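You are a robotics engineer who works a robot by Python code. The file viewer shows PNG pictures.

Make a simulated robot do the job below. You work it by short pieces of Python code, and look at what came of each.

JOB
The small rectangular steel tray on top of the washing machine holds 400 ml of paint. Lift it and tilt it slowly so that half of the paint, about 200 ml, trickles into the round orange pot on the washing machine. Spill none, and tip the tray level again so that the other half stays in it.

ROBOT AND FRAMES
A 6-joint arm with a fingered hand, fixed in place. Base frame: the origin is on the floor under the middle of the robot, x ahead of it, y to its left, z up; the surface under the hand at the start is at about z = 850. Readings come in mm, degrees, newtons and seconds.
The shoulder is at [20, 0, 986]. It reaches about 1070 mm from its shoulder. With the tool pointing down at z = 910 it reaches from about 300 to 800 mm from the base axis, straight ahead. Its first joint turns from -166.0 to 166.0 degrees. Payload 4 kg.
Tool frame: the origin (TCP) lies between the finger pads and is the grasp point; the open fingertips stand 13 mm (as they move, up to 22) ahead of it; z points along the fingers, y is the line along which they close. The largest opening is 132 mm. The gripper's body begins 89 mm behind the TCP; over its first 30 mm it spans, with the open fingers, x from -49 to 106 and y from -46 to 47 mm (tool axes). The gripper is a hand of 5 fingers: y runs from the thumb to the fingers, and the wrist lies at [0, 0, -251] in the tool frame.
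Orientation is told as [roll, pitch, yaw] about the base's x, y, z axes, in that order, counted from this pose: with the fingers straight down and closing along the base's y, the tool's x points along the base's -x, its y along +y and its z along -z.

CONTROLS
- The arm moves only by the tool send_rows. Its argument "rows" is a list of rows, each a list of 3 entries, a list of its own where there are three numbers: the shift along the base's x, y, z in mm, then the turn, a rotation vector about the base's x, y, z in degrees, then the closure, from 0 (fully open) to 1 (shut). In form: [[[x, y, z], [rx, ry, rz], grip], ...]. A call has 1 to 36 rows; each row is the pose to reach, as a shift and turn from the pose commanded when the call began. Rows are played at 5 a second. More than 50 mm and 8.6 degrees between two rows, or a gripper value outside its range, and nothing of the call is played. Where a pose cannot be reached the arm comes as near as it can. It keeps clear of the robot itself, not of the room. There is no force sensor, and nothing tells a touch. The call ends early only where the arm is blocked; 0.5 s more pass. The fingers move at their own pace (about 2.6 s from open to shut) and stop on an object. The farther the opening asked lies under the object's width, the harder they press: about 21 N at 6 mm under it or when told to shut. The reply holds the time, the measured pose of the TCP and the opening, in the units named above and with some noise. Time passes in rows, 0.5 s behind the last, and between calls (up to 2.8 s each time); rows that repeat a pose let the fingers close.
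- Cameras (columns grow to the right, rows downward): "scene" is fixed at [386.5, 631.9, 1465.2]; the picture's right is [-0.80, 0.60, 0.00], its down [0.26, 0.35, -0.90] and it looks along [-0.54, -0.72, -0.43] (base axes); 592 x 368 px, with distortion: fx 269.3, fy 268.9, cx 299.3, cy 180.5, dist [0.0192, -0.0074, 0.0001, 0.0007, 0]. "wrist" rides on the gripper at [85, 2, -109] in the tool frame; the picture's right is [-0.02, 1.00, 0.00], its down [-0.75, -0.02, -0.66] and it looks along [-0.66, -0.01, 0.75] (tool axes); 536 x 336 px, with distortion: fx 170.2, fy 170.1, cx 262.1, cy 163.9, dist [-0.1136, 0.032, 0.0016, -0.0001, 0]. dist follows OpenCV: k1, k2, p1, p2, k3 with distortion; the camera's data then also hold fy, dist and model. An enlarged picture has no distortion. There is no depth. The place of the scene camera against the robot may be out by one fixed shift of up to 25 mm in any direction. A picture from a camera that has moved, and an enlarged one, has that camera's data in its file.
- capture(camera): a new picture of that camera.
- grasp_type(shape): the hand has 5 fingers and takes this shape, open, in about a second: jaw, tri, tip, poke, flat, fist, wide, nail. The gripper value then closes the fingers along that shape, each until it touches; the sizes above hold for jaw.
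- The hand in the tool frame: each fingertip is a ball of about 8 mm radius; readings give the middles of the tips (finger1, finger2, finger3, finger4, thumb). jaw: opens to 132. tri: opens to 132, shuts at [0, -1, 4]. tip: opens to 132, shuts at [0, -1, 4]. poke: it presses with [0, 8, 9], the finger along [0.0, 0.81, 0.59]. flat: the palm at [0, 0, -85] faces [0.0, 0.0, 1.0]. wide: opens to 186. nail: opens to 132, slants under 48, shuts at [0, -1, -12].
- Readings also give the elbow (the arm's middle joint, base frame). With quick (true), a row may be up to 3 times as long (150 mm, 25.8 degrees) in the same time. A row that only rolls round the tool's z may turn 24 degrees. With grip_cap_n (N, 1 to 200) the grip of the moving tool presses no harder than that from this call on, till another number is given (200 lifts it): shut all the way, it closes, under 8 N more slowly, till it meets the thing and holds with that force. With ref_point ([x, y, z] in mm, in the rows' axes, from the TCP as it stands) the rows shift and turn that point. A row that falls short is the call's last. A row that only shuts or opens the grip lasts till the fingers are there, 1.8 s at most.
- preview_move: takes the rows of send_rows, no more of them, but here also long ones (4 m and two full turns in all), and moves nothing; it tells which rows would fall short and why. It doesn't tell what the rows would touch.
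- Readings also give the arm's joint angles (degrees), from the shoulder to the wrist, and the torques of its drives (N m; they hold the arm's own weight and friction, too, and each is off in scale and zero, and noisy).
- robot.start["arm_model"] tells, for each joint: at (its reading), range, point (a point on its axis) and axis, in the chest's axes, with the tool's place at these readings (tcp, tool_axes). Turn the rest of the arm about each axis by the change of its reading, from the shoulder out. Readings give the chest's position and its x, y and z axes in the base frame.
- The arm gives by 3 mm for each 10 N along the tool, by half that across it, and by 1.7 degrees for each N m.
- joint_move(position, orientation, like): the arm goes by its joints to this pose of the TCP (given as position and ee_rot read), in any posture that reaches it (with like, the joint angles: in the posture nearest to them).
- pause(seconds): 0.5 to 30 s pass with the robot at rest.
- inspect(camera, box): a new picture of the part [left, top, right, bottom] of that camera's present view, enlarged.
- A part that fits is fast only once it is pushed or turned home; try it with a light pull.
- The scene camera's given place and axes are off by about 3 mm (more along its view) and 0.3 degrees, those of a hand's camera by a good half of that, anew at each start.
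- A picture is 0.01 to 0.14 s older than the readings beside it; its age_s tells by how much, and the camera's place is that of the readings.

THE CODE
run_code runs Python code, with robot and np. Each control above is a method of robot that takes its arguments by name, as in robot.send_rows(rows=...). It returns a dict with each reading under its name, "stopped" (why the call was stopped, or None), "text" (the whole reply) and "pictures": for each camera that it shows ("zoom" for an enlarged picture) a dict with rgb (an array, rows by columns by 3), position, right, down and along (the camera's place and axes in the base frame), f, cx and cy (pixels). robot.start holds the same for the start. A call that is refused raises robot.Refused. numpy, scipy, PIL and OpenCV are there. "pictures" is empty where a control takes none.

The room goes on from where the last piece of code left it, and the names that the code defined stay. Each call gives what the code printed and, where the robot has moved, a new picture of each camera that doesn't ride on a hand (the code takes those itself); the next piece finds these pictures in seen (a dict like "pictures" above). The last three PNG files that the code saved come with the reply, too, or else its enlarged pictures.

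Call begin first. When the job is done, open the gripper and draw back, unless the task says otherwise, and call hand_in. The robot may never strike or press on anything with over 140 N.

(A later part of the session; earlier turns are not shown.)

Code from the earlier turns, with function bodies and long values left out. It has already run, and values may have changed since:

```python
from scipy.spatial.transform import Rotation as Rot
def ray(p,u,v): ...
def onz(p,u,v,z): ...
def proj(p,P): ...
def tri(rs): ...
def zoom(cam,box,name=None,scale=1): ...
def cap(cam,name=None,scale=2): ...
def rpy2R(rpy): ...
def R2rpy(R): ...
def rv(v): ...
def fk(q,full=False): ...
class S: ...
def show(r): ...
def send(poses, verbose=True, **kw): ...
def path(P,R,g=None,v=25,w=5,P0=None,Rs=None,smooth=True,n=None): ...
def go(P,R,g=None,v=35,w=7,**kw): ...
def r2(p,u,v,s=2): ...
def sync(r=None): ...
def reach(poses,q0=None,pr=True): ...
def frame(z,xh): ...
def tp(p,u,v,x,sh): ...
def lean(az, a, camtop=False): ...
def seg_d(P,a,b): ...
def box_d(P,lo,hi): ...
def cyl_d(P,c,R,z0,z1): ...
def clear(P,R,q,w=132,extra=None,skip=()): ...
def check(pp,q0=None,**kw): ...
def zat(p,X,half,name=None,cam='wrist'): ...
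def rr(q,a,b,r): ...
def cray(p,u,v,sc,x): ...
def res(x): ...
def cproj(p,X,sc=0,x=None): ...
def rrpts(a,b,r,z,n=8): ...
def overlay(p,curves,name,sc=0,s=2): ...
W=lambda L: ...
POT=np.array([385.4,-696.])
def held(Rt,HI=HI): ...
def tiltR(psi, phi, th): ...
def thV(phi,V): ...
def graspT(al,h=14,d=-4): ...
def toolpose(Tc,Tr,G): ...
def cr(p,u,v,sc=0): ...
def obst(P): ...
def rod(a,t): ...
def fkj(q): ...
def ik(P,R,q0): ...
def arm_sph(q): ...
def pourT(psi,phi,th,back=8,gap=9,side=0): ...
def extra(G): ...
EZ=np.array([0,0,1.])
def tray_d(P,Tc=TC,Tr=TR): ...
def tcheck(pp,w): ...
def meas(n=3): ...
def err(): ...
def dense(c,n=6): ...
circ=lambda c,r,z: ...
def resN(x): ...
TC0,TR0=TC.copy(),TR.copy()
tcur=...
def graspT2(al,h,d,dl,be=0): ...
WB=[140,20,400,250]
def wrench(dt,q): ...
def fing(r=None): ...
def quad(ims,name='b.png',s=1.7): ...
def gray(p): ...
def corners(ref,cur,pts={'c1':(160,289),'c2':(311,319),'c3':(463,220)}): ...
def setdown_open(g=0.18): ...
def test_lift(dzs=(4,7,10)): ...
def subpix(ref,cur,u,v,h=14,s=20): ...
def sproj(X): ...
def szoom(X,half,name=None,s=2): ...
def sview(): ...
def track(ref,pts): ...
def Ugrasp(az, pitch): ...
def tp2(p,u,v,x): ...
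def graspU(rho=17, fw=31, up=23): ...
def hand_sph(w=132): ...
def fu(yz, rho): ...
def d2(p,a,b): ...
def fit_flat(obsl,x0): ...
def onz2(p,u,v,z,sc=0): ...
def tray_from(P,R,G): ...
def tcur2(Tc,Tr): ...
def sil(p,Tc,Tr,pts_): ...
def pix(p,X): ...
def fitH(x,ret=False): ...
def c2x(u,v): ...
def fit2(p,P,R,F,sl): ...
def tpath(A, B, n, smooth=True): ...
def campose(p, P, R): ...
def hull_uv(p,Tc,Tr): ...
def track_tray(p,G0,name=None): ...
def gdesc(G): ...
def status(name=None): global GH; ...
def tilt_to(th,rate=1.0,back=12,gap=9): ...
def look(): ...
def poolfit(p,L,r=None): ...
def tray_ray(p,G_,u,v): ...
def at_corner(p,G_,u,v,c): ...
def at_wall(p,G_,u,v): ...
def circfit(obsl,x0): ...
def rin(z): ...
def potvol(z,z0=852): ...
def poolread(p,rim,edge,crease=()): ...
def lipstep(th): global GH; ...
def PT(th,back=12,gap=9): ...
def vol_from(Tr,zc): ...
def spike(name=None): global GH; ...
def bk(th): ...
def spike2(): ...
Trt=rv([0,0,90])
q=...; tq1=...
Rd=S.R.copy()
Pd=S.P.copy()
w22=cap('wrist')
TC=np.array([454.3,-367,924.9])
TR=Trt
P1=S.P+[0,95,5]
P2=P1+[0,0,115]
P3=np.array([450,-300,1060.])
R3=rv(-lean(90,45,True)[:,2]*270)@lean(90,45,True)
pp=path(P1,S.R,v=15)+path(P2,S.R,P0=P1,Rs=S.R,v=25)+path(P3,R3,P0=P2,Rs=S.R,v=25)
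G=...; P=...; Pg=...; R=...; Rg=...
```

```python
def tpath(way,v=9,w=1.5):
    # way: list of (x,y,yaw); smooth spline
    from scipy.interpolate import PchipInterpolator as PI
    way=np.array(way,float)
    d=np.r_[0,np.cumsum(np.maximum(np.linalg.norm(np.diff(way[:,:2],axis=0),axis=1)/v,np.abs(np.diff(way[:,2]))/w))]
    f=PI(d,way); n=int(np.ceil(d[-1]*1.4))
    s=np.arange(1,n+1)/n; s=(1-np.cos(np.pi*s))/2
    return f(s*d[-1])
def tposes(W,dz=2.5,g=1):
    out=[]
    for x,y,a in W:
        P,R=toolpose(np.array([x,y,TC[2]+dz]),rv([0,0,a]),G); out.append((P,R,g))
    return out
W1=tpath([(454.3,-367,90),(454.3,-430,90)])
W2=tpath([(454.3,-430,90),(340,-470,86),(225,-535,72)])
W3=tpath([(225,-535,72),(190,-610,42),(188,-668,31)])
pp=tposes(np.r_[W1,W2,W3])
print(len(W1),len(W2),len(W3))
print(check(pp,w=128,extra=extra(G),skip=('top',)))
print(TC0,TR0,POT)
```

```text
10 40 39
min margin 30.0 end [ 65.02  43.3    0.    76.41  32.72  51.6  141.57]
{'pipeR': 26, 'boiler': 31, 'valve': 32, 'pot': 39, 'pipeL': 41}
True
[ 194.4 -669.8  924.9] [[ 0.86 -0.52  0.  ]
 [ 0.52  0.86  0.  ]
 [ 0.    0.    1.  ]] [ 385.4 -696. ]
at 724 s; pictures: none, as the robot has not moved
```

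```python
P,R=meas(); print(P,S.P, Rot.from_matrix(R@S.R.T).as_rotvec(degrees=True))
S.P,S.R=P,R
send(path(Pg,Rg,0,v=10,w=2))
print(err()); print(fing())
p=cap('wrist'); overlay(p,tcur(TC,TR),'c2_w1.png')
szoom(TC,60,'c2_s1.png')
```

```text
[ 452.7  -365.    960.87] [ 454.3 -367.   959.9] [-0.12  0.18  0.03]
t 727.8 pos [455.4, -369.0, 915.7] rot [0.2, 20.1, 95.1] w 185.6 stop None
  q [30.3, 26.3, 0.0, 109.4, 19.3, 31.2, 132.8] tq [0.86, -23.69, -1.34, -7.15, 0.8, -0.1, -0.1]
err [ 1.2 -2.   1. ] [-0.12  0.18  0.03] tq [  0.54 -22.93  -1.59  -7.26   0.88   0.04  -0.11]
(array([ 455.5, -369. ,  915.9]), array([[ 0.08, -1.  ,  0.03],
       [-0.94, -0.09, -0.34],
       [ 0.34,  0.  , -0.94]]))
(185.6, [101.9, 101.2, 102.0, 100.9, -102.6], [-11.3, -12.8, -11.9, -13.2, -16.6])
at 729 s; pictures: scene, c2_w1.png, c2_s1.png
```

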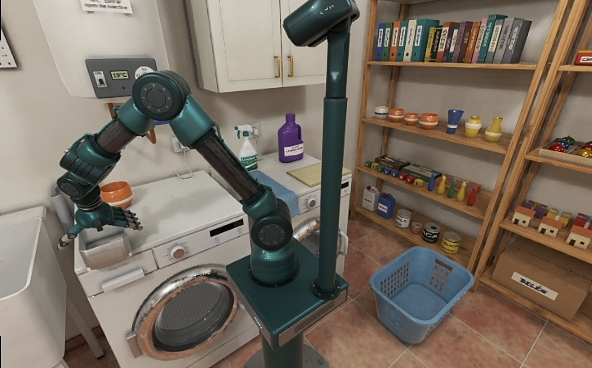

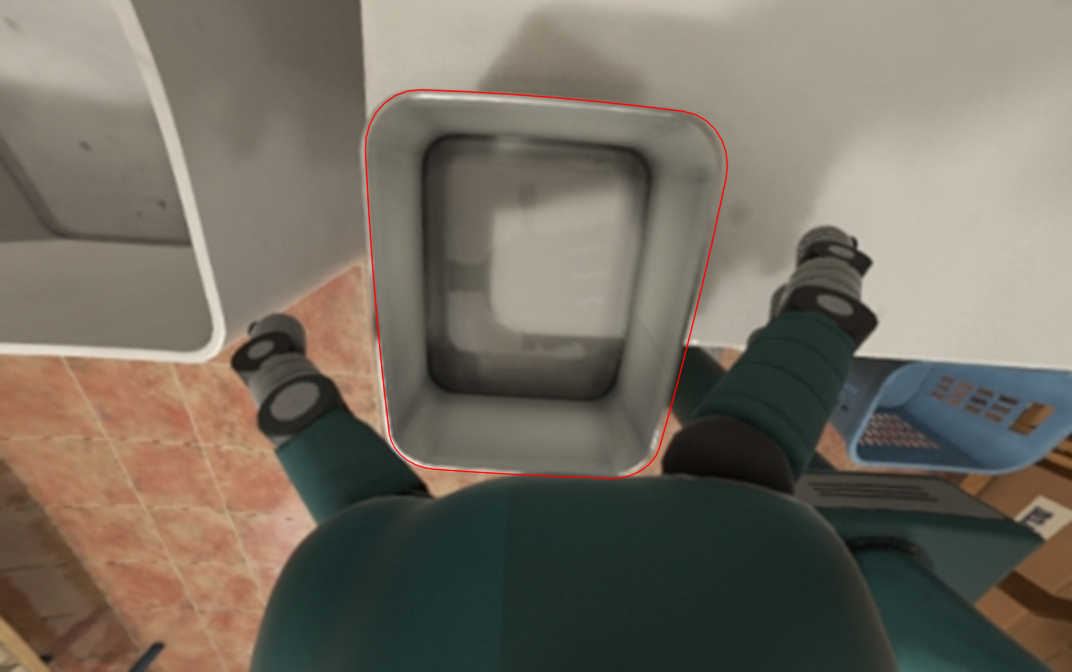

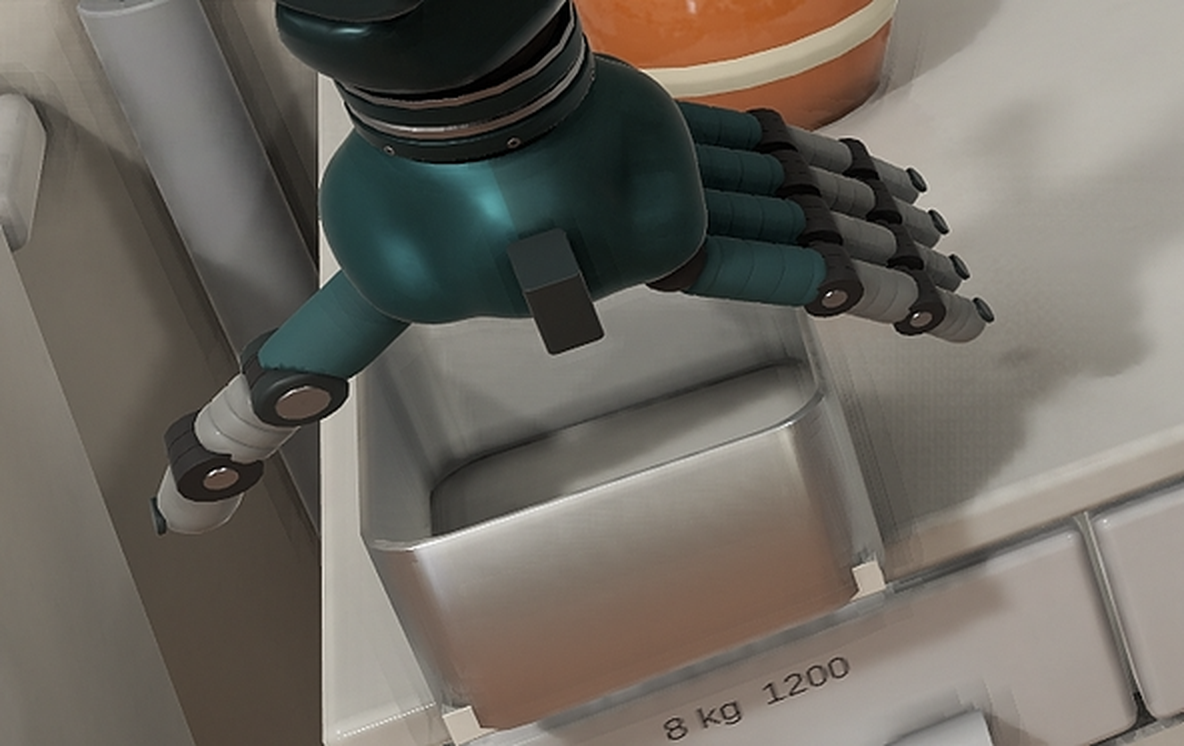

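```python
S.P=Pg+np.array([1.3,-2,0])
Pg2=Pg+np.array([0,-1,0])
send([(Pg2,Rg,g) for g in (0,0.1,0.2,0.25,0.3,1,1,1)])
print(err()); print(fing())
p=cap('wrist'); overlay(p,tcur(TC,TR),'c2_w2.png')
szoom(TC,60,'c2_s2.png')
```

```text
t 733.7 pos [455.1, -368.4, 915.3] rot [0.1, 20.1, 95.0] w 132.3 stop None
  q [30.3, 26.1, 0.0, 109.7, 19.3, 31.0, 132.9] tq [1.09, -21.32, -2.15, -6.08, 1.09, 0.29, -0.19]
err [ 0.73 -0.47  0.37] [-0.05  0.18 -0.2 ] tq [  0.53 -21.08  -1.18  -6.1    0.97   0.43  -0.11]
(array([ 455.03, -368.47,  915.27]), array([[ 0.08, -1.  ,  0.03],
       [-0.94, -0.08, -0.34],
       [ 0.34,  0.  , -0.94]]))
(128.7, [72.4, 71.0, 71.8, 70.9, -73.5], [6.0, 7.0, 5.7, 6.0, 3.3])
at 735 s; pictures: scene, c2_w2.png, c2_s2.png
```

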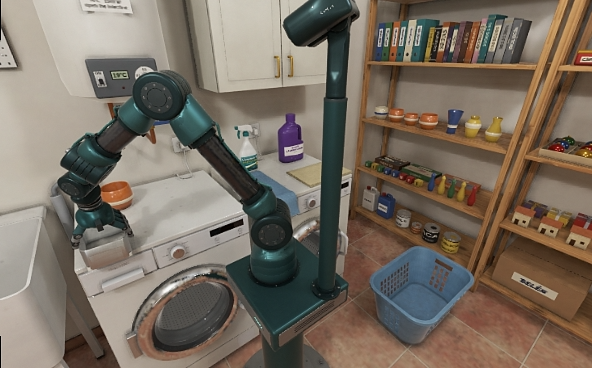

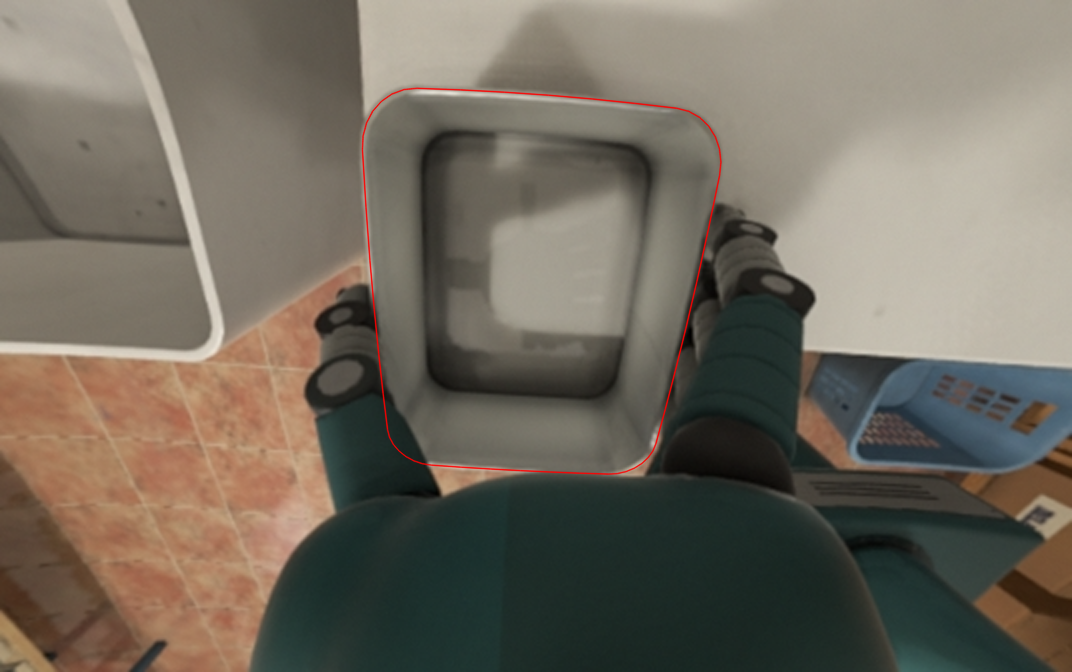

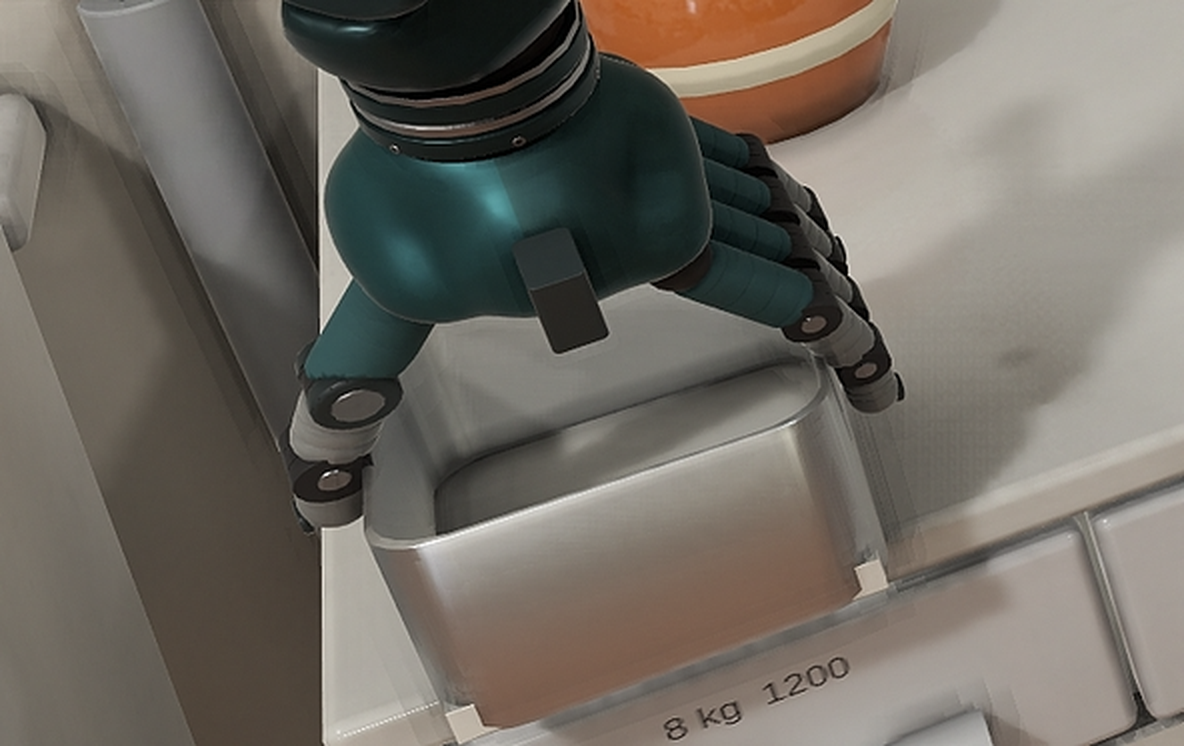

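```python
G=(G[0]+np.array([-1,0,0]),G[1])
pp=tposes([(454.3,-367,90)],dz=1.2)+tposes([(454.3,-367,90)],dz=2.5)+tposes(tpath([(454.3,-367,90),(454.3,-430,90)],v=5))
send(pp)
print(err()); print(fing())
TCn=np.array([454.3,-430,TC[2]])
p=cap('wrist'); overlay(p,tcur(TCn,TR),'c2_w3.png')
szoom(TCn,60,'c2_s3.png')
```

```text
t 739.4 pos [451.8, -428.1, 918.4] rot [-0.8, 19.9, 94.8] w 129.2 stop None
  q [36.6, 29.1, 0.0, 103.3, 17.0, 32.4, 127.4] tq [1.68, -21.68, -1.43, -7.61, 1.26, 0.03, -0.13]
err [-2.67  2.87  1.07] [ 0.16 -0.71  0.13] tq [  1.45 -22.37  -0.86  -7.14   1.17  -0.01  -0.13]
(array([ 451.63, -428.13,  918.47]), array([[ 0.08, -1.  ,  0.04],
       [-0.94, -0.09, -0.34],
       [ 0.34, -0.01, -0.94]]))
(130.2, [70.6, 69.5, 68.8, 68.9, -74.6], [7.1, 7.3, 6.9, 6.5, 3.4])
at 741 s; pictures: scene, c2_w3.png, c2_s3.png
```

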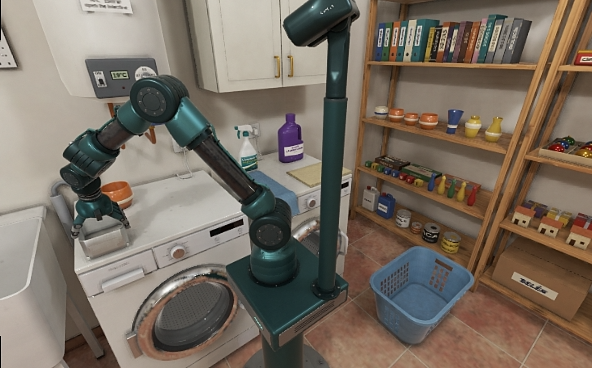

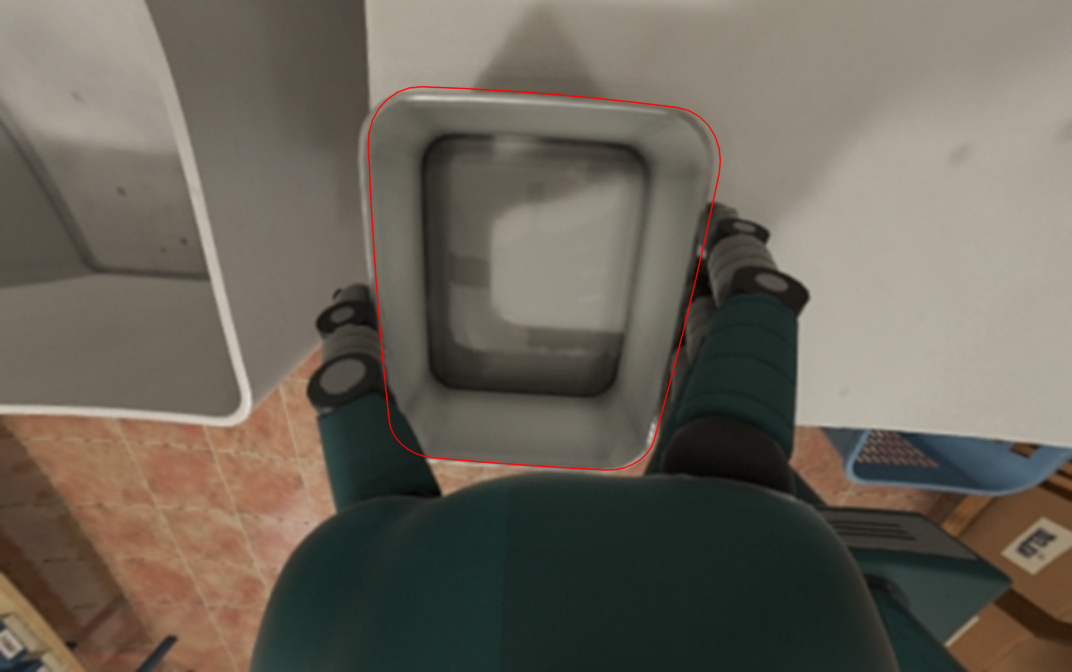

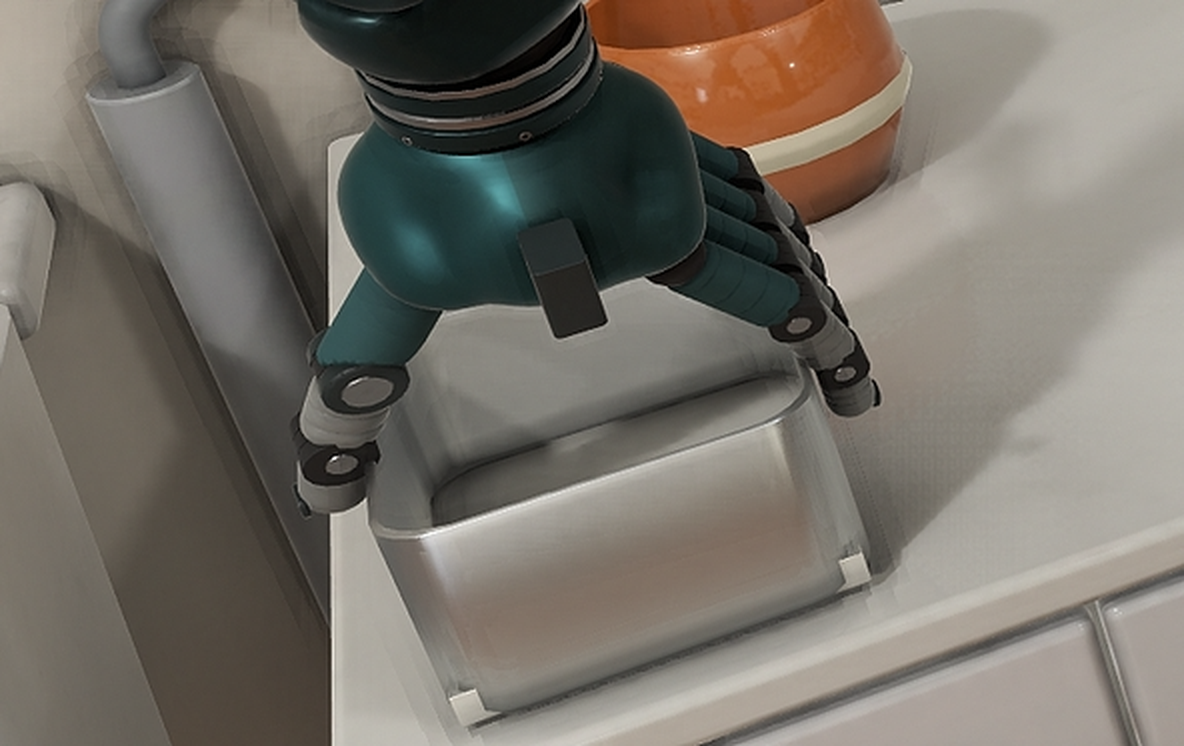

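```python
pp=tposes(tpath([(454.3,-430,90),(340,-470,86),(225,-535,72)],v=8),dz=2.0)
if check(pp,w=128,extra=extra(G),skip=('top',)):
    send(pp)
print(err()); print(fing())
TCn=np.array([225,-535,TC[2]]); TRn=rv([0,0,72])
p=cap('wrist'); overlay(p,tcur(TCn,TRn),'c2_w4.png')
szoom(TCn,60,'c2_s4.png')
```

```text
min margin 34.0 end [ 61.18  25.08   0.   111.04  14.95  27.88 122.94]
{'pot': 62, 'boiler': 89, 'panel': 97, 'knobs': 101, 'pipeR': 102}
t 750.5 pos [224.4, -535.2, 918.5] rot [-0.9, 20.0, 77.0] w 130.4 stop None
  q [61.7, 24.6, 0.0, 111.5, 13.9, 27.3, 122.9] tq [2.25, -19.33, -1.89, -5.88, 1.32, 0.23, -0.14]
err [-0.29  0.75  1.6 ] [-0.19 -0.82  0.31] tq [  1.97 -19.16  -1.2   -5.86   1.43   0.26  -0.17]
(array([ 224.4, -535.2,  918.5]), array([[-0.21, -0.98, -0.06],
       [-0.92,  0.22, -0.34],
       [ 0.34, -0.01, -0.94]]))
(130.4, [69.5, 69.3, 68.8, 68.2, -75.9], [6.7, 7.9, 6.9, 6.4, 2.6])
at 752 s; pictures: scene, c2_w4.png, c2_s4.png
```

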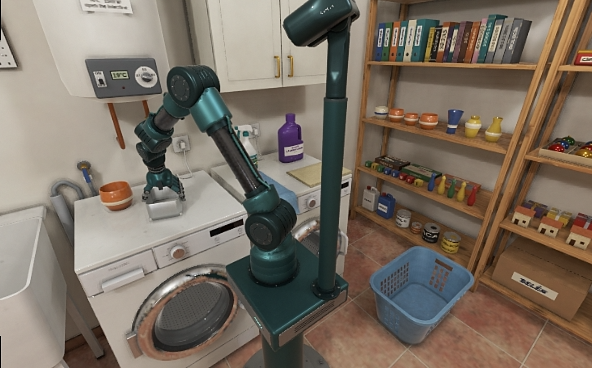

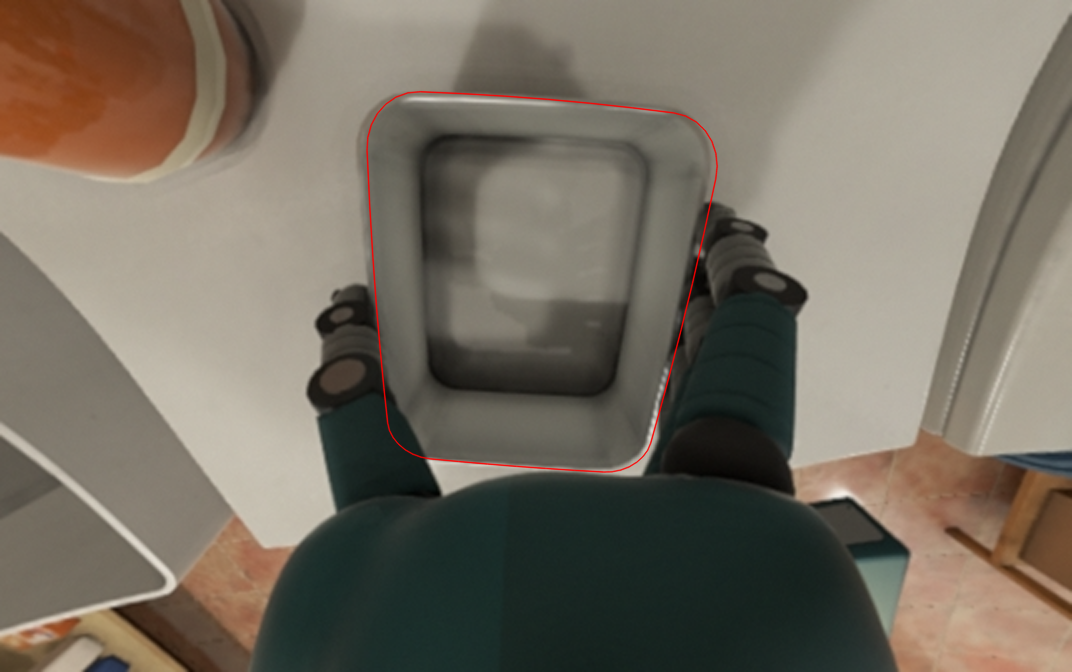

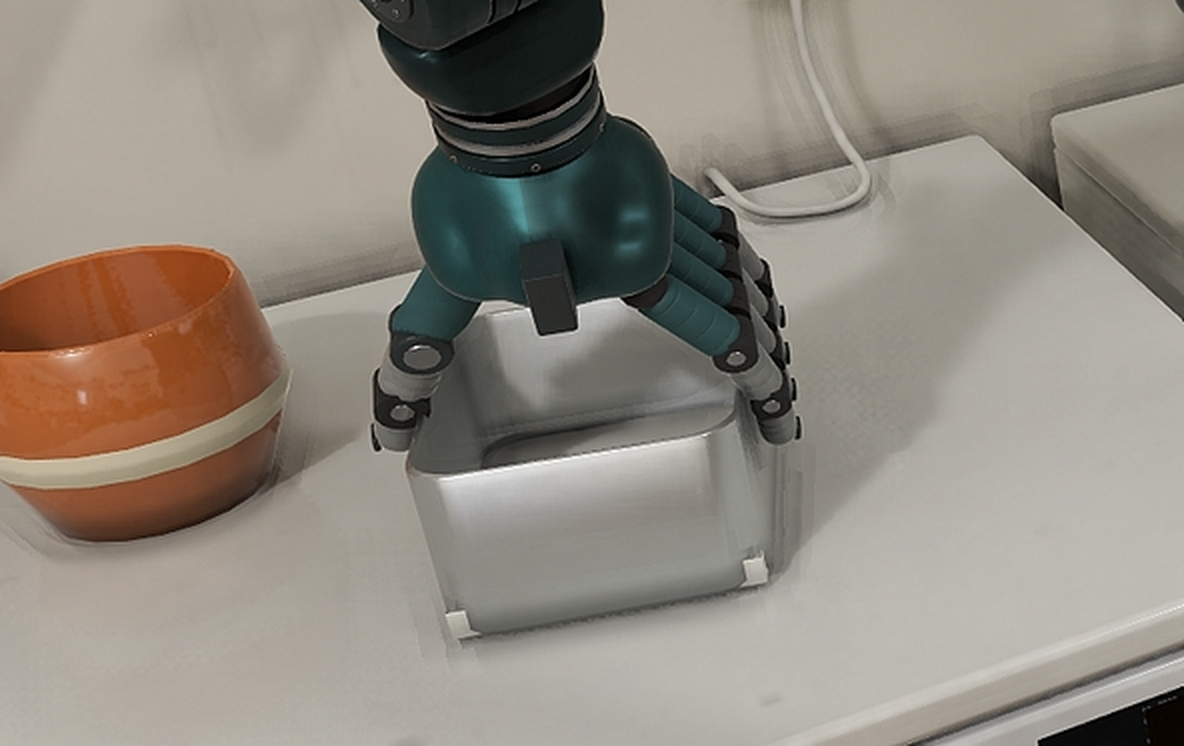

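```python
TF=np.array([188,-666,TC[2]]); TRF=rv([0,0,32])
pp=tposes(tpath([(225,-535,72),(190,-608,43),(188,-666,32)],v=7,w=1.3),dz=2.0)
print(check(pp,w=128,extra=extra(G),skip=('top',)))
m,qs=reach(pp)
Pf,Rf=toolpose(TF,TRF,G)
vv=TRF[:,1]
for h in (24,27,30):
  wd=path(Pf+EZ*h,Rf,0,P0=Pf,Rs=Rf,v=6)+path(Pf+EZ*h+vv*105,Rf,0,P0=Pf+EZ*h,Rs=Rf,v=10)+path(Pf+EZ*70+vv*190,Rf,0,P0=Pf+EZ*h+vv*105,Rs=Rf,v=10)
  print(h,check(wd,q0=qs[-1],w=186))
  H=hand_sph(186)
  print(min((tray_d(H[:,:3]@R.T+P,TF,TRF)-H[:,3]).min() for P,R,g in wd))
```

```text
min margin 30.4 end [ 65.13  42.86   0.    77.36  32.    50.87 141.25]
{'pipeR': 27, 'boiler': 31, 'valve': 33, 'pot': 39, 'pipeL': 44}
True
min margin 30.4 end [ 65.13  42.86   0.    77.36  32.    50.87 141.25]
min margin 26.0 end [ 68.87  17.43   0.   111.29  26.47  42.42 144.6 ]
{'boiler': 12, 'pipeR': 14, 'valve': 28, 'pipeL': 43, 'panel': 43}
24 True
17.216004070216854
min margin 26.2 end [ 68.87  17.43   0.   111.29  26.47  42.42 144.6 ]
{'boiler': 10, 'pipeR': 13, 'valve': 28, 'panel': 41, 'pipeL': 43}
27 True
19.877107217902598
min margin 26.5 end [ 68.87  17.43   0.   111.29  26.47  42.42 144.6 ]
{'boiler': 7, 'pipeR': 12, 'valve': 28, 'panel': 38, 'pipeL': 43}
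30 False
19.95878019432899
at 752 s; pictures: none, as the robot has not moved
```

```python
TF=np.array([184,-660,TC[2]]); TRF=rv([0,0,33])
pp=tposes(tpath([(225,-535,72),(188,-605,44),(184,-660,33)],v=7,w=1.3),dz=2.0)
ok=check(pp,w=128,extra=extra(G),skip=('top',))
m,qs=reach(pp)
Pf,Rf=toolpose(TF,TRF,G)
vv=TRF[:,1]; h=17
wd=path(Pf+EZ*h,Rf,0,P0=Pf,Rs=Rf,v=6)+path(Pf+EZ*h+vv*180,Rf,0,P0=Pf+EZ*h,Rs=Rf,v=10)
ok2=check(wd,q0=qs[-1],w=186)
H=hand_sph(186)
print(min((tray_d(H[:,:3]@R.T+P,TF,TRF)-H[:,3]).min() for P,R,g in wd))
if ok and ok2: send(pp)
print(err()); print(fing())
p=cap('wrist'); overlay(p,tcur(TF,TRF),'c2_w5.png')
szoom(TF+EZ*100,100,'c2_s5.png')
```

```text
min margin 30.6 end [ 65.39  41.7    0.    79.67  30.86  49.55 141.33]
{'boiler': 31, 'pipeR': 31, 'valve': 36, 'pot': 45, 'pipeL': 53}
min margin 30.6 end [ 65.39  41.7    0.    79.67  30.86  49.55 141.33]
min margin 24.7 end [ 69.75  21.44   0.   115.03  23.39  34.86 147.3 ]
{'boiler': 18, 'pipeR': 22, 'valve': 32, 'panel': 49, 'pipeL': 52}
10.216004070216854
t 760.8 pos [181.5, -659.1, 917.0] rot [-0.7, 20.1, 38.1] w 128.5 stop None
  q [65.6, 41.0, 0.0, 80.9, 29.9, 48.5, 142.0] tq [0.55, -26.38, -1.54, -7.27, 0.89, 0.12, -0.15]
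err [-1.66  1.44  0.1 ] [-0.58 -0.33  0.34] tq [  1.55 -25.9   -1.57  -6.57   0.87  -0.02  -0.09]
(array([ 181.5, -659.1,  917. ]), array([[-0.74, -0.62, -0.26],
       [-0.58,  0.78, -0.22],
       [ 0.34, -0.01, -0.94]]))
(128.5, [69.5, 68.5, 68.0, 68.0, -75.2], [6.7, 6.7, 6.8, 6.4, 3.4])
at 762 s; pictures: scene, c2_w5.png, c2_s5.png
```

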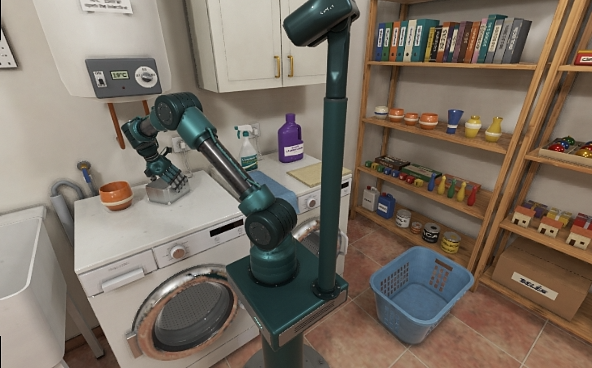

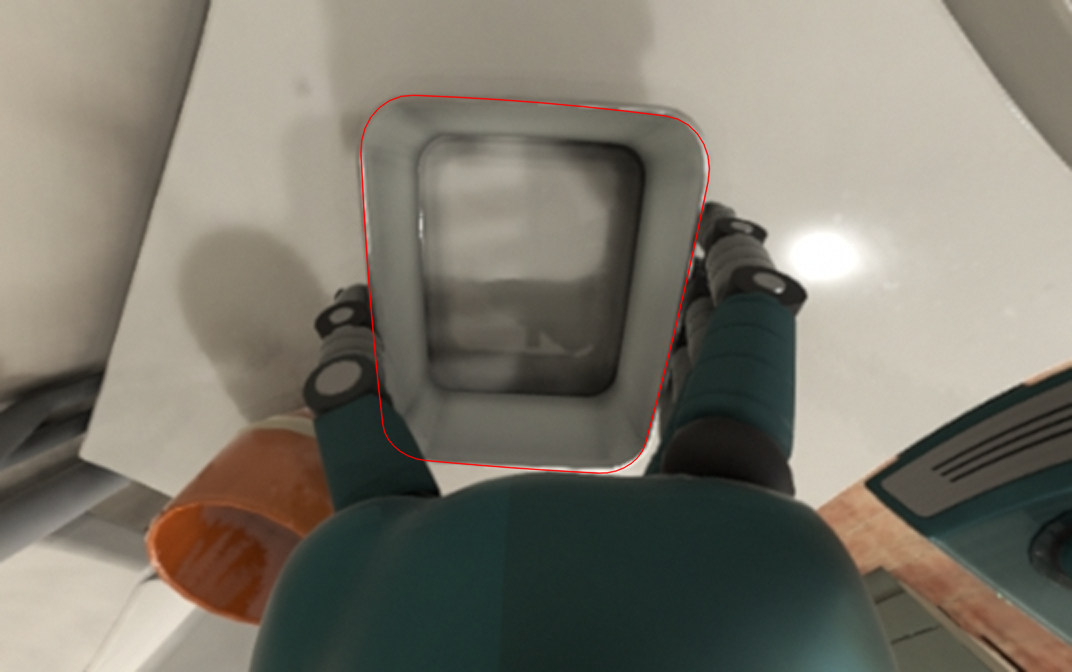

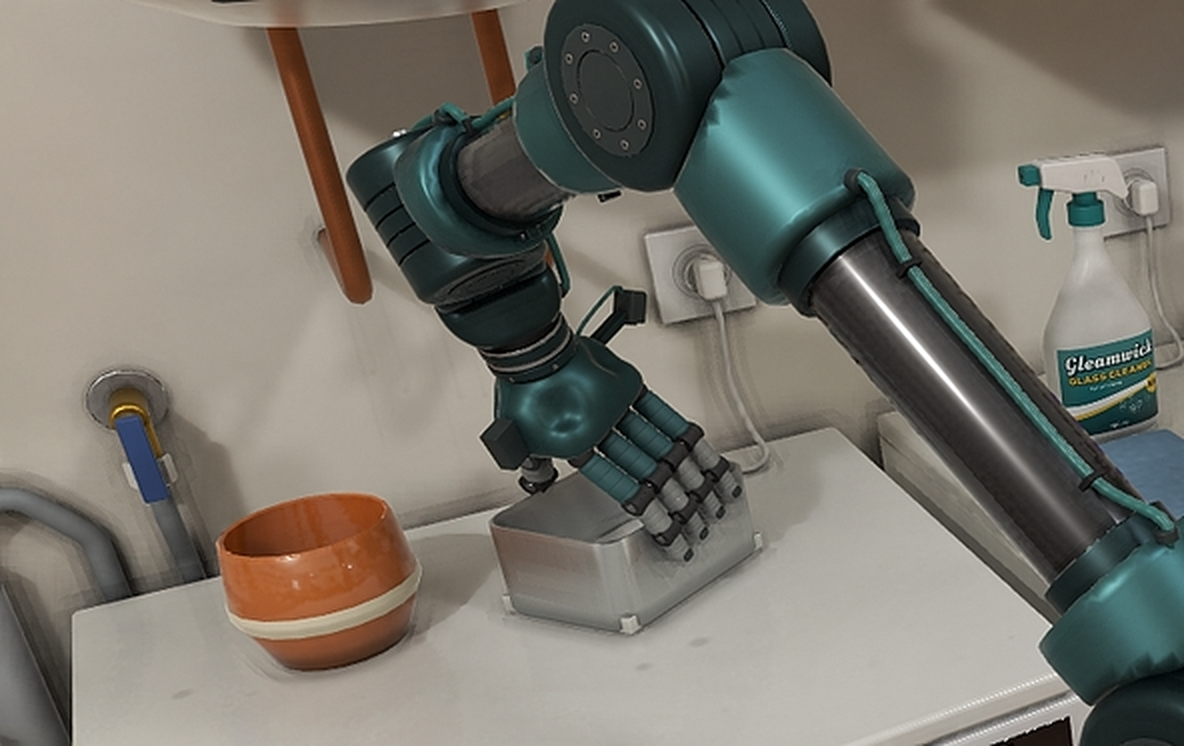

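```python
P1=Pf+EZ*0.5
send([(P1,Rf,1)]*2)
send([(P1,Rf,g) for g in (0.3,0.28,0.28,0.26,0.24,0.22,0.2)],grip_cap_n=5)
print(fing())
send([(P1,Rf,g) for g in (0.15,0.1,0.05,0,0)],grip_cap_n=200)
print(err()); print(fing())
p=cap('wrist'); overlay(p,tcur(TF,TRF),'c2_w6.png')
szoom(TF+EZ*50,60,'c2_s6.png')
```

```text
t 762.8 pos [181.9, -659.4, 916.7] rot [-0.8, 20.1, 37.9] w 128.4 stop None
  q [65.6, 41.0, 0.0, 80.8, 29.9, 48.5, 142.0] tq [0.06, -22.17, -0.81, -6.3, 0.04, -0.04, 0.06]
t 772.2 pos [182.9, -660.5, 914.1] rot [-0.2, 20.3, 38.1] w 147.4 stop None
  q [65.4, 41.6, 0.0, 80.3, 30.5, 48.8, 141.7] tq [0.05, -28.66, -1.71, -8.31, 0.84, 0.03, -0.11]
(147.4, [82.1, 82.0, 81.9, 82.2, -83.8], [-0.5, 1.5, 0.1, -0.6, -1.3])
t 775.0 pos [182.9, -660.5, 914.1] rot [-0.2, 20.3, 38.1] w 185.4 stop None
  q [65.4, 41.6, 0.0, 80.3, 30.5, 48.8, 141.7] tq [-0.17, -29.4, -1.62, -8.51, 0.88, 0.15, -0.17]
err [-0.26  0.04 -1.3 ] [-0.33  0.12  0.17] tq [  0.24 -29.6   -1.18  -7.81   0.89   0.1   -0.21]
(array([ 182.9, -660.5,  914.1]), array([[-0.74, -0.62, -0.27],
       [-0.58,  0.79, -0.22],
       [ 0.35, -0.  , -0.94]]))
(185.5, [101.7, 102.5, 102.7, 101.9, -103.0], [-13.4, -12.3, -12.2, -12.2, -17.4])
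at 777 s; pictures: scene, c2_w6.png, c2_s6.png
```

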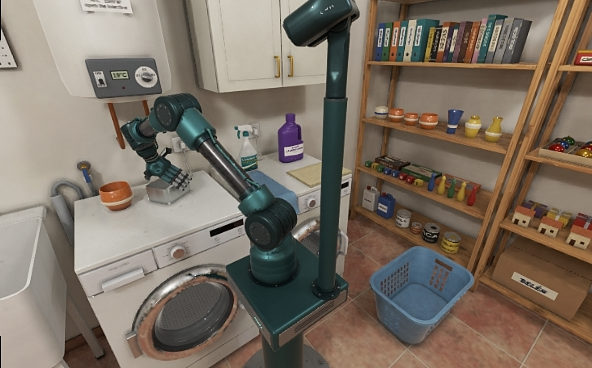

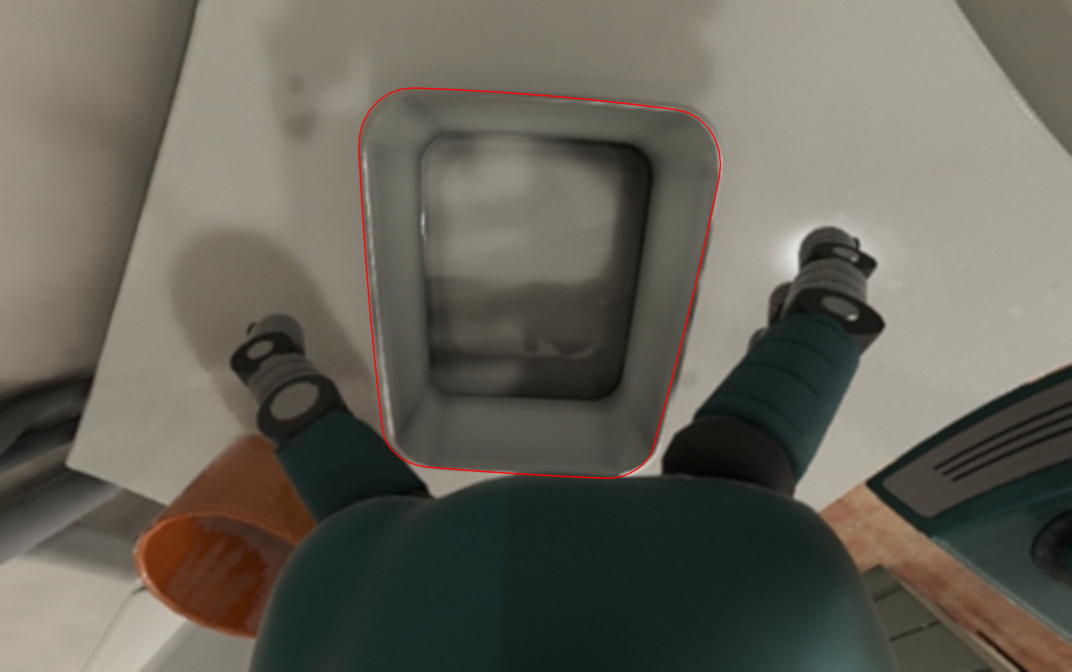

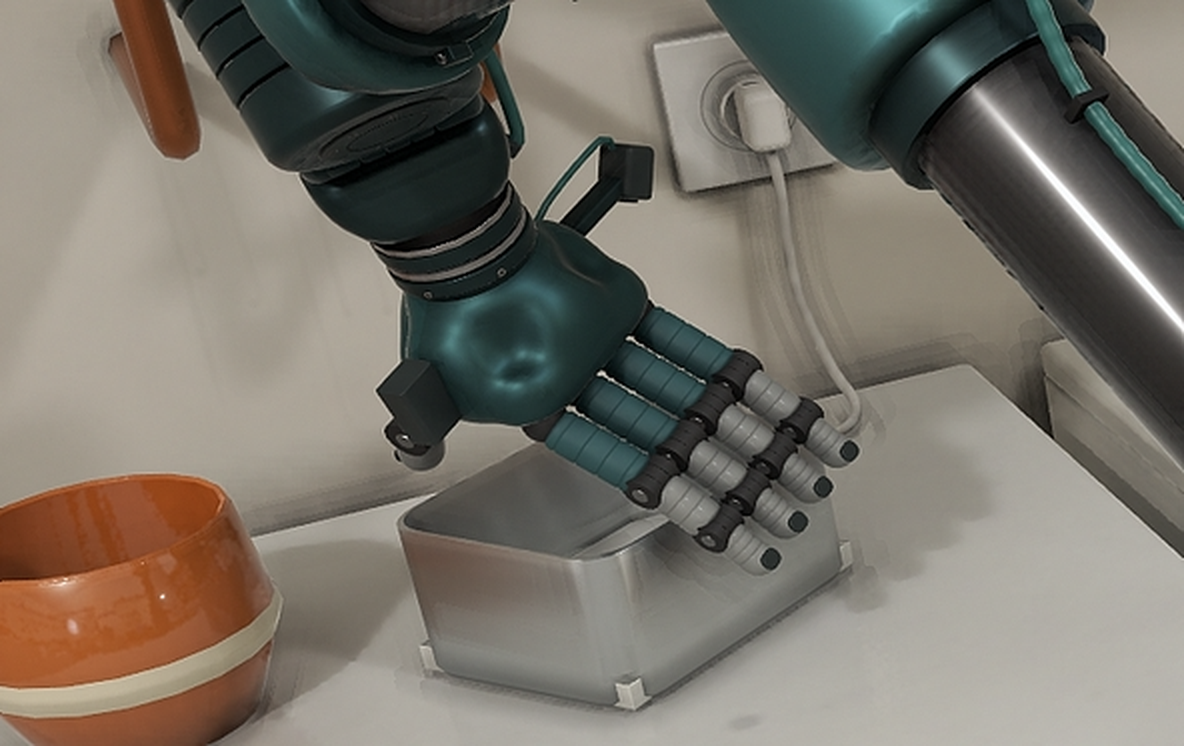

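```python
h=22
A=Pf+EZ*h+vv*15; B=Pf+EZ*(h+3)+vv*200
wd1=path(A,Rf,0,v=6); wd2=path(B,Rf,0,P0=A,Rs=Rf,v=12)
ok=check(wd1+wd2,w=186)
print(min((tray_d(H[:,:3]@R.T+P,TF,TRF)-H[:,3]).min() for P,R,g in wd1+wd2))
if ok:
    send(wd1); print(err())
    print({k:v for k,v in S.last.items() if 'thumb' in k or 'finger' in k})
    szoom(TF+EZ*50,60,'c2_s7.png')
```

```text
min margin 25.1 end [ 70.33  18.86   0.   117.76  23.22  34.55 146.9 ]
{'boiler': 13, 'pipeR': 29, 'valve': 36, 'panel': 44, 'pipeL': 54}
15.62255112908474
t 778.3 pos [174.3, -647.9, 935.5] rot [-0.1, 20.2, 38.0] w 185.5 stop None
  q [65.6, 38.6, 0.0, 82.4, 31.0, 49.5, 140.9] tq [0.06, -28.83, -1.33, -7.1, 0.78, 0.1, -0.13]
err [-0.69 -0.04 -1.57] [-0.22  0.08  0.08] tq [  0.9  -28.57  -1.79  -8.31   0.86   0.13  -0.15]
(array([ 174.3 , -648.  ,  935.33]), array([[-0.74, -0.62, -0.27],
       [-0.58,  0.79, -0.21],
       [ 0.35, -0.  , -0.94]]))
{'fingertips': [[34.9, 101.7, -13.4], [11.8, 102.5, -12.3], [-11.7, 102.7, -12.2], [-35.3, 101.9, -12.2], [-0.2, -103.0, -17.4]]}
at 780 s; pictures: scene, c2_s7.png
```

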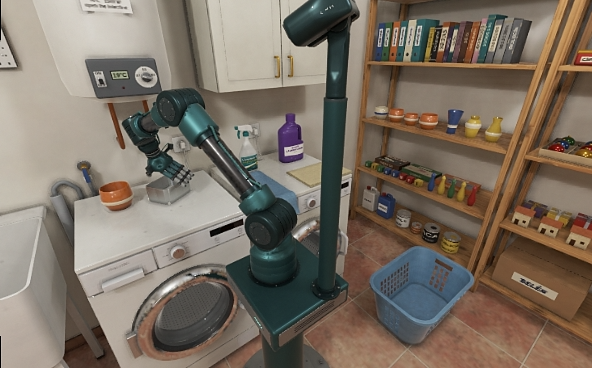

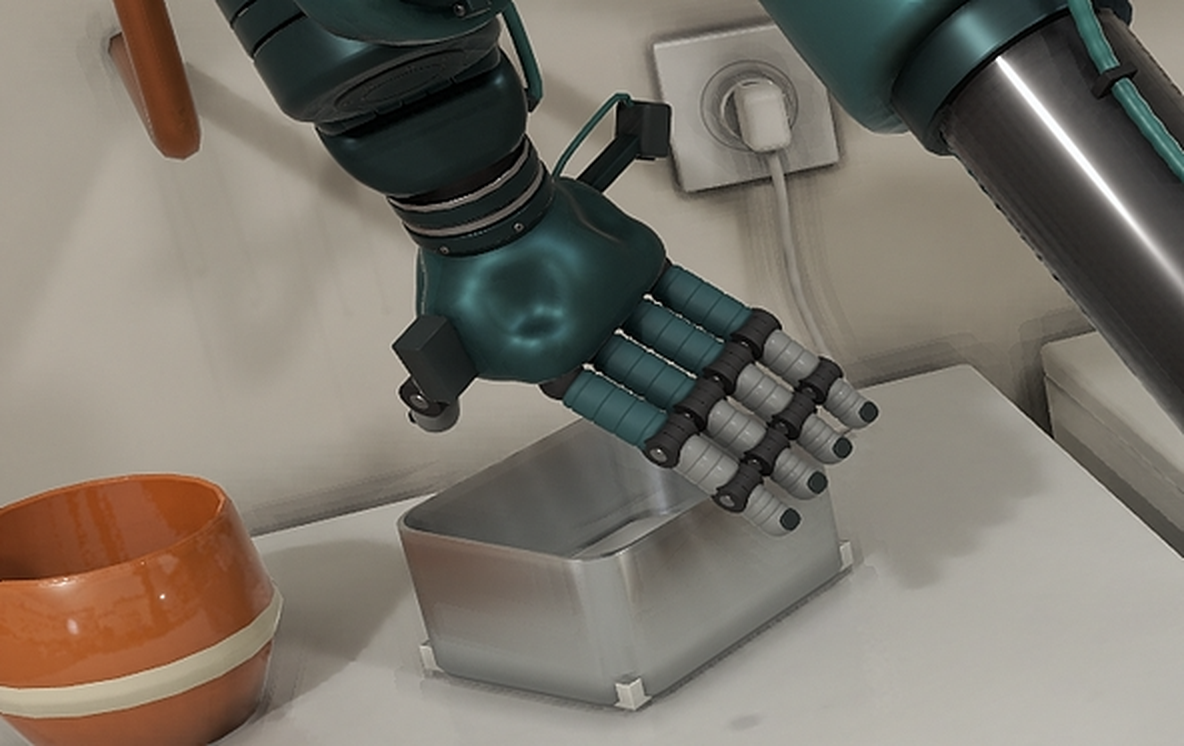

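```python
B=Pf+EZ*h+vv*200
wd2=path(B,Rf,0,v=12)
if check(wd2,w=186): send(wd2)
print(err())
p=cap('wrist'); overlay(p,tcur(TF,TRF),'c2_w8.png')
p=szoom(TF+EZ*20+np.array([80,0,0]),60); overlay(p,tcur(TF,TRF)+[(c,(0,255,0)) for c,_ in tcur(TC0,TR0)],'c2_s8.png',sc=1)
```

```text
min margin 24.9 end [ 70.35  19.1    0.   117.97  23.09  34.13 147.1 ]
{'boiler': 14, 'pipeR': 29, 'valve': 39, 'panel': 45, 'pipeL': 68}
t 784.9 pos [72.5, -491.5, 936.4] rot [-0.2, 20.3, 38.0] w 185.5 stop None
  q [70.4, 19.0, 0.0, 118.3, 23.1, 33.7, 147.1] tq [-0.5, -19.39, -0.91, -6.94, 0.86, 0.13, -0.08]
err [-1.33  1.24 -0.6 ] [-0.25  0.06  0.09] tq [  0.29 -19.15  -1.22  -6.99   0.97   0.11  -0.12]
(array([  72.9 , -491.57,  936.3 ]), array([[-0.74, -0.62, -0.27],
       [-0.58,  0.79, -0.22],
       [ 0.35, -0.  , -0.94]]))
at 786 s; pictures: scene, c2_w8.png, c2_s8.png
```

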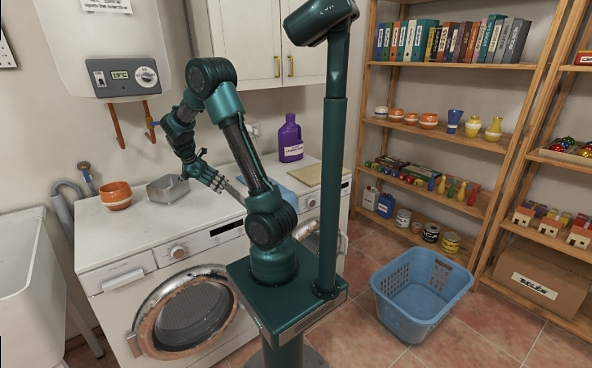

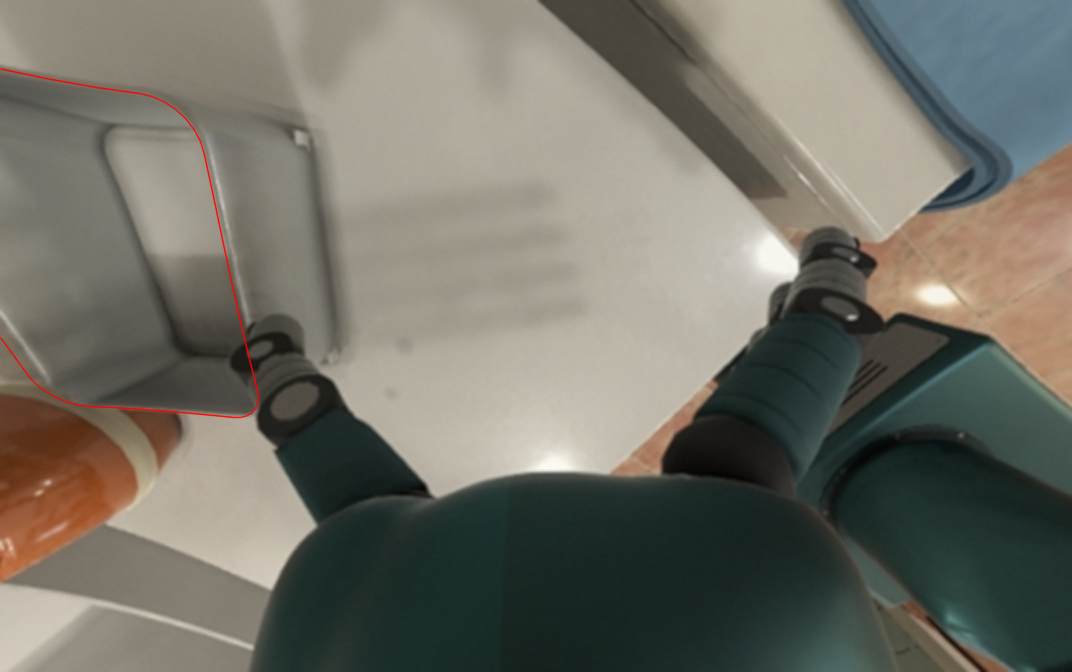

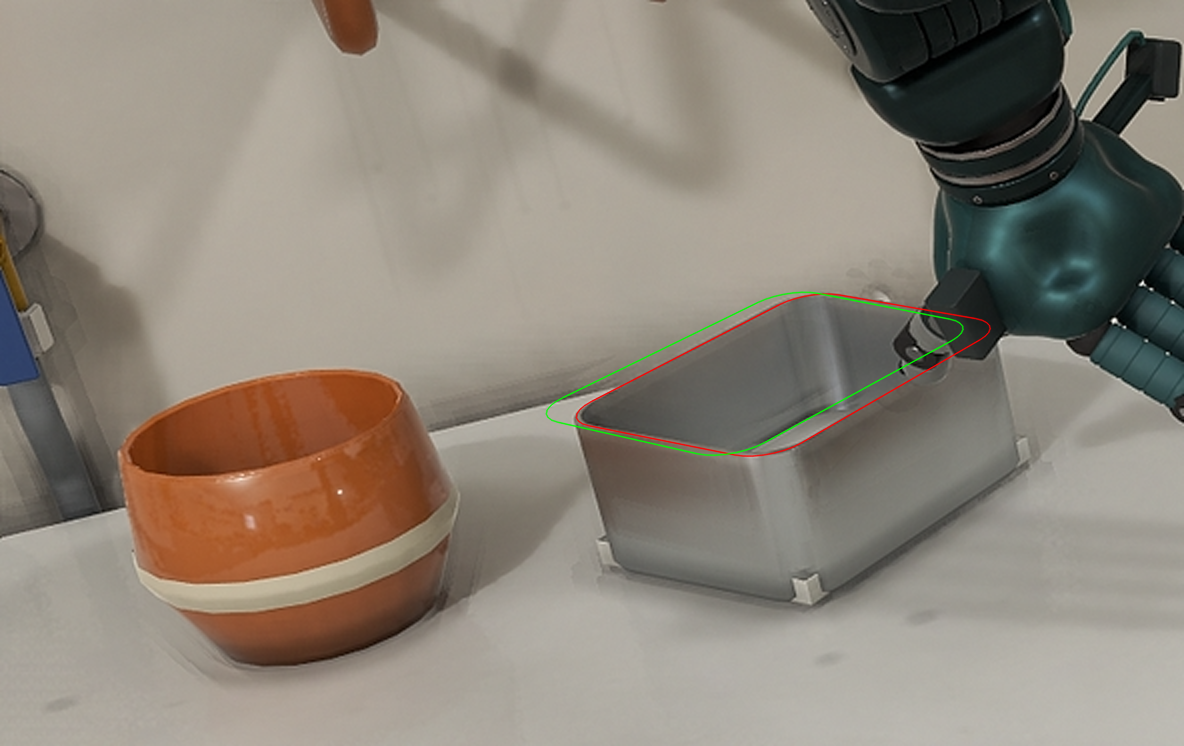

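```python
Rv=lean(90,45,True)
A=np.array([110,-440,990.]); B=np.array([440,-470,1020.])
p1=path(A,Rf,0,v=20); p2=path(B,Rv,0,P0=A,Rs=Rf,v=25,w=4)
C=np.array([445,-730,1025.]); p3=path(C,Rv,0,P0=B,Rs=Rv,v=20)
ok=check(p1+p2,w=186)
print(min((tray_d(H[:,:3]@R.T+P,TF,TRF)-H[:,3]).min() for P,R,g in p1+p2))
m,qs=reach(p1+p2); print(check(p3,q0=qs[-1],w=132))
if ok:
    send(p1+p2)
    r=robot.grasp_type(shape='jaw'); S.last=r
    p=cap('wrist','c2_w9.png')
```

```text
min margin 21.9 end [ 28.64  24.42   0.   105.57  40.99  18.89 126.6 ]
{'top': 80, 'knobs': 94, 'panel': 96, 'boiler': 106, 'pot': 152}
39.584844225406414
min margin 21.9 end [ 28.64  24.42   0.   105.57  40.99  18.89 126.6 ]
min margin 41.6 end [ 48.67  46.16   0.    62.01  32.78  30.4  103.81]
{'pot': 42, 'pipeL': 50, 'boiler': 60, 'panel': 78, 'tap': 97}
True
t 792.7 pos [439.3, -468.6, 1018.7] rot [-0.1, 44.7, 90.1] w 185.5 stop None
  q [28.8, 24.2, 0.0, 105.7, 40.7, 19.1, 126.5] tq [0.88, -22.28, -1.34, -7.29, 1.36, -0.38, -0.09]
at 794 s; pictures: scene, c2_w9.png
```

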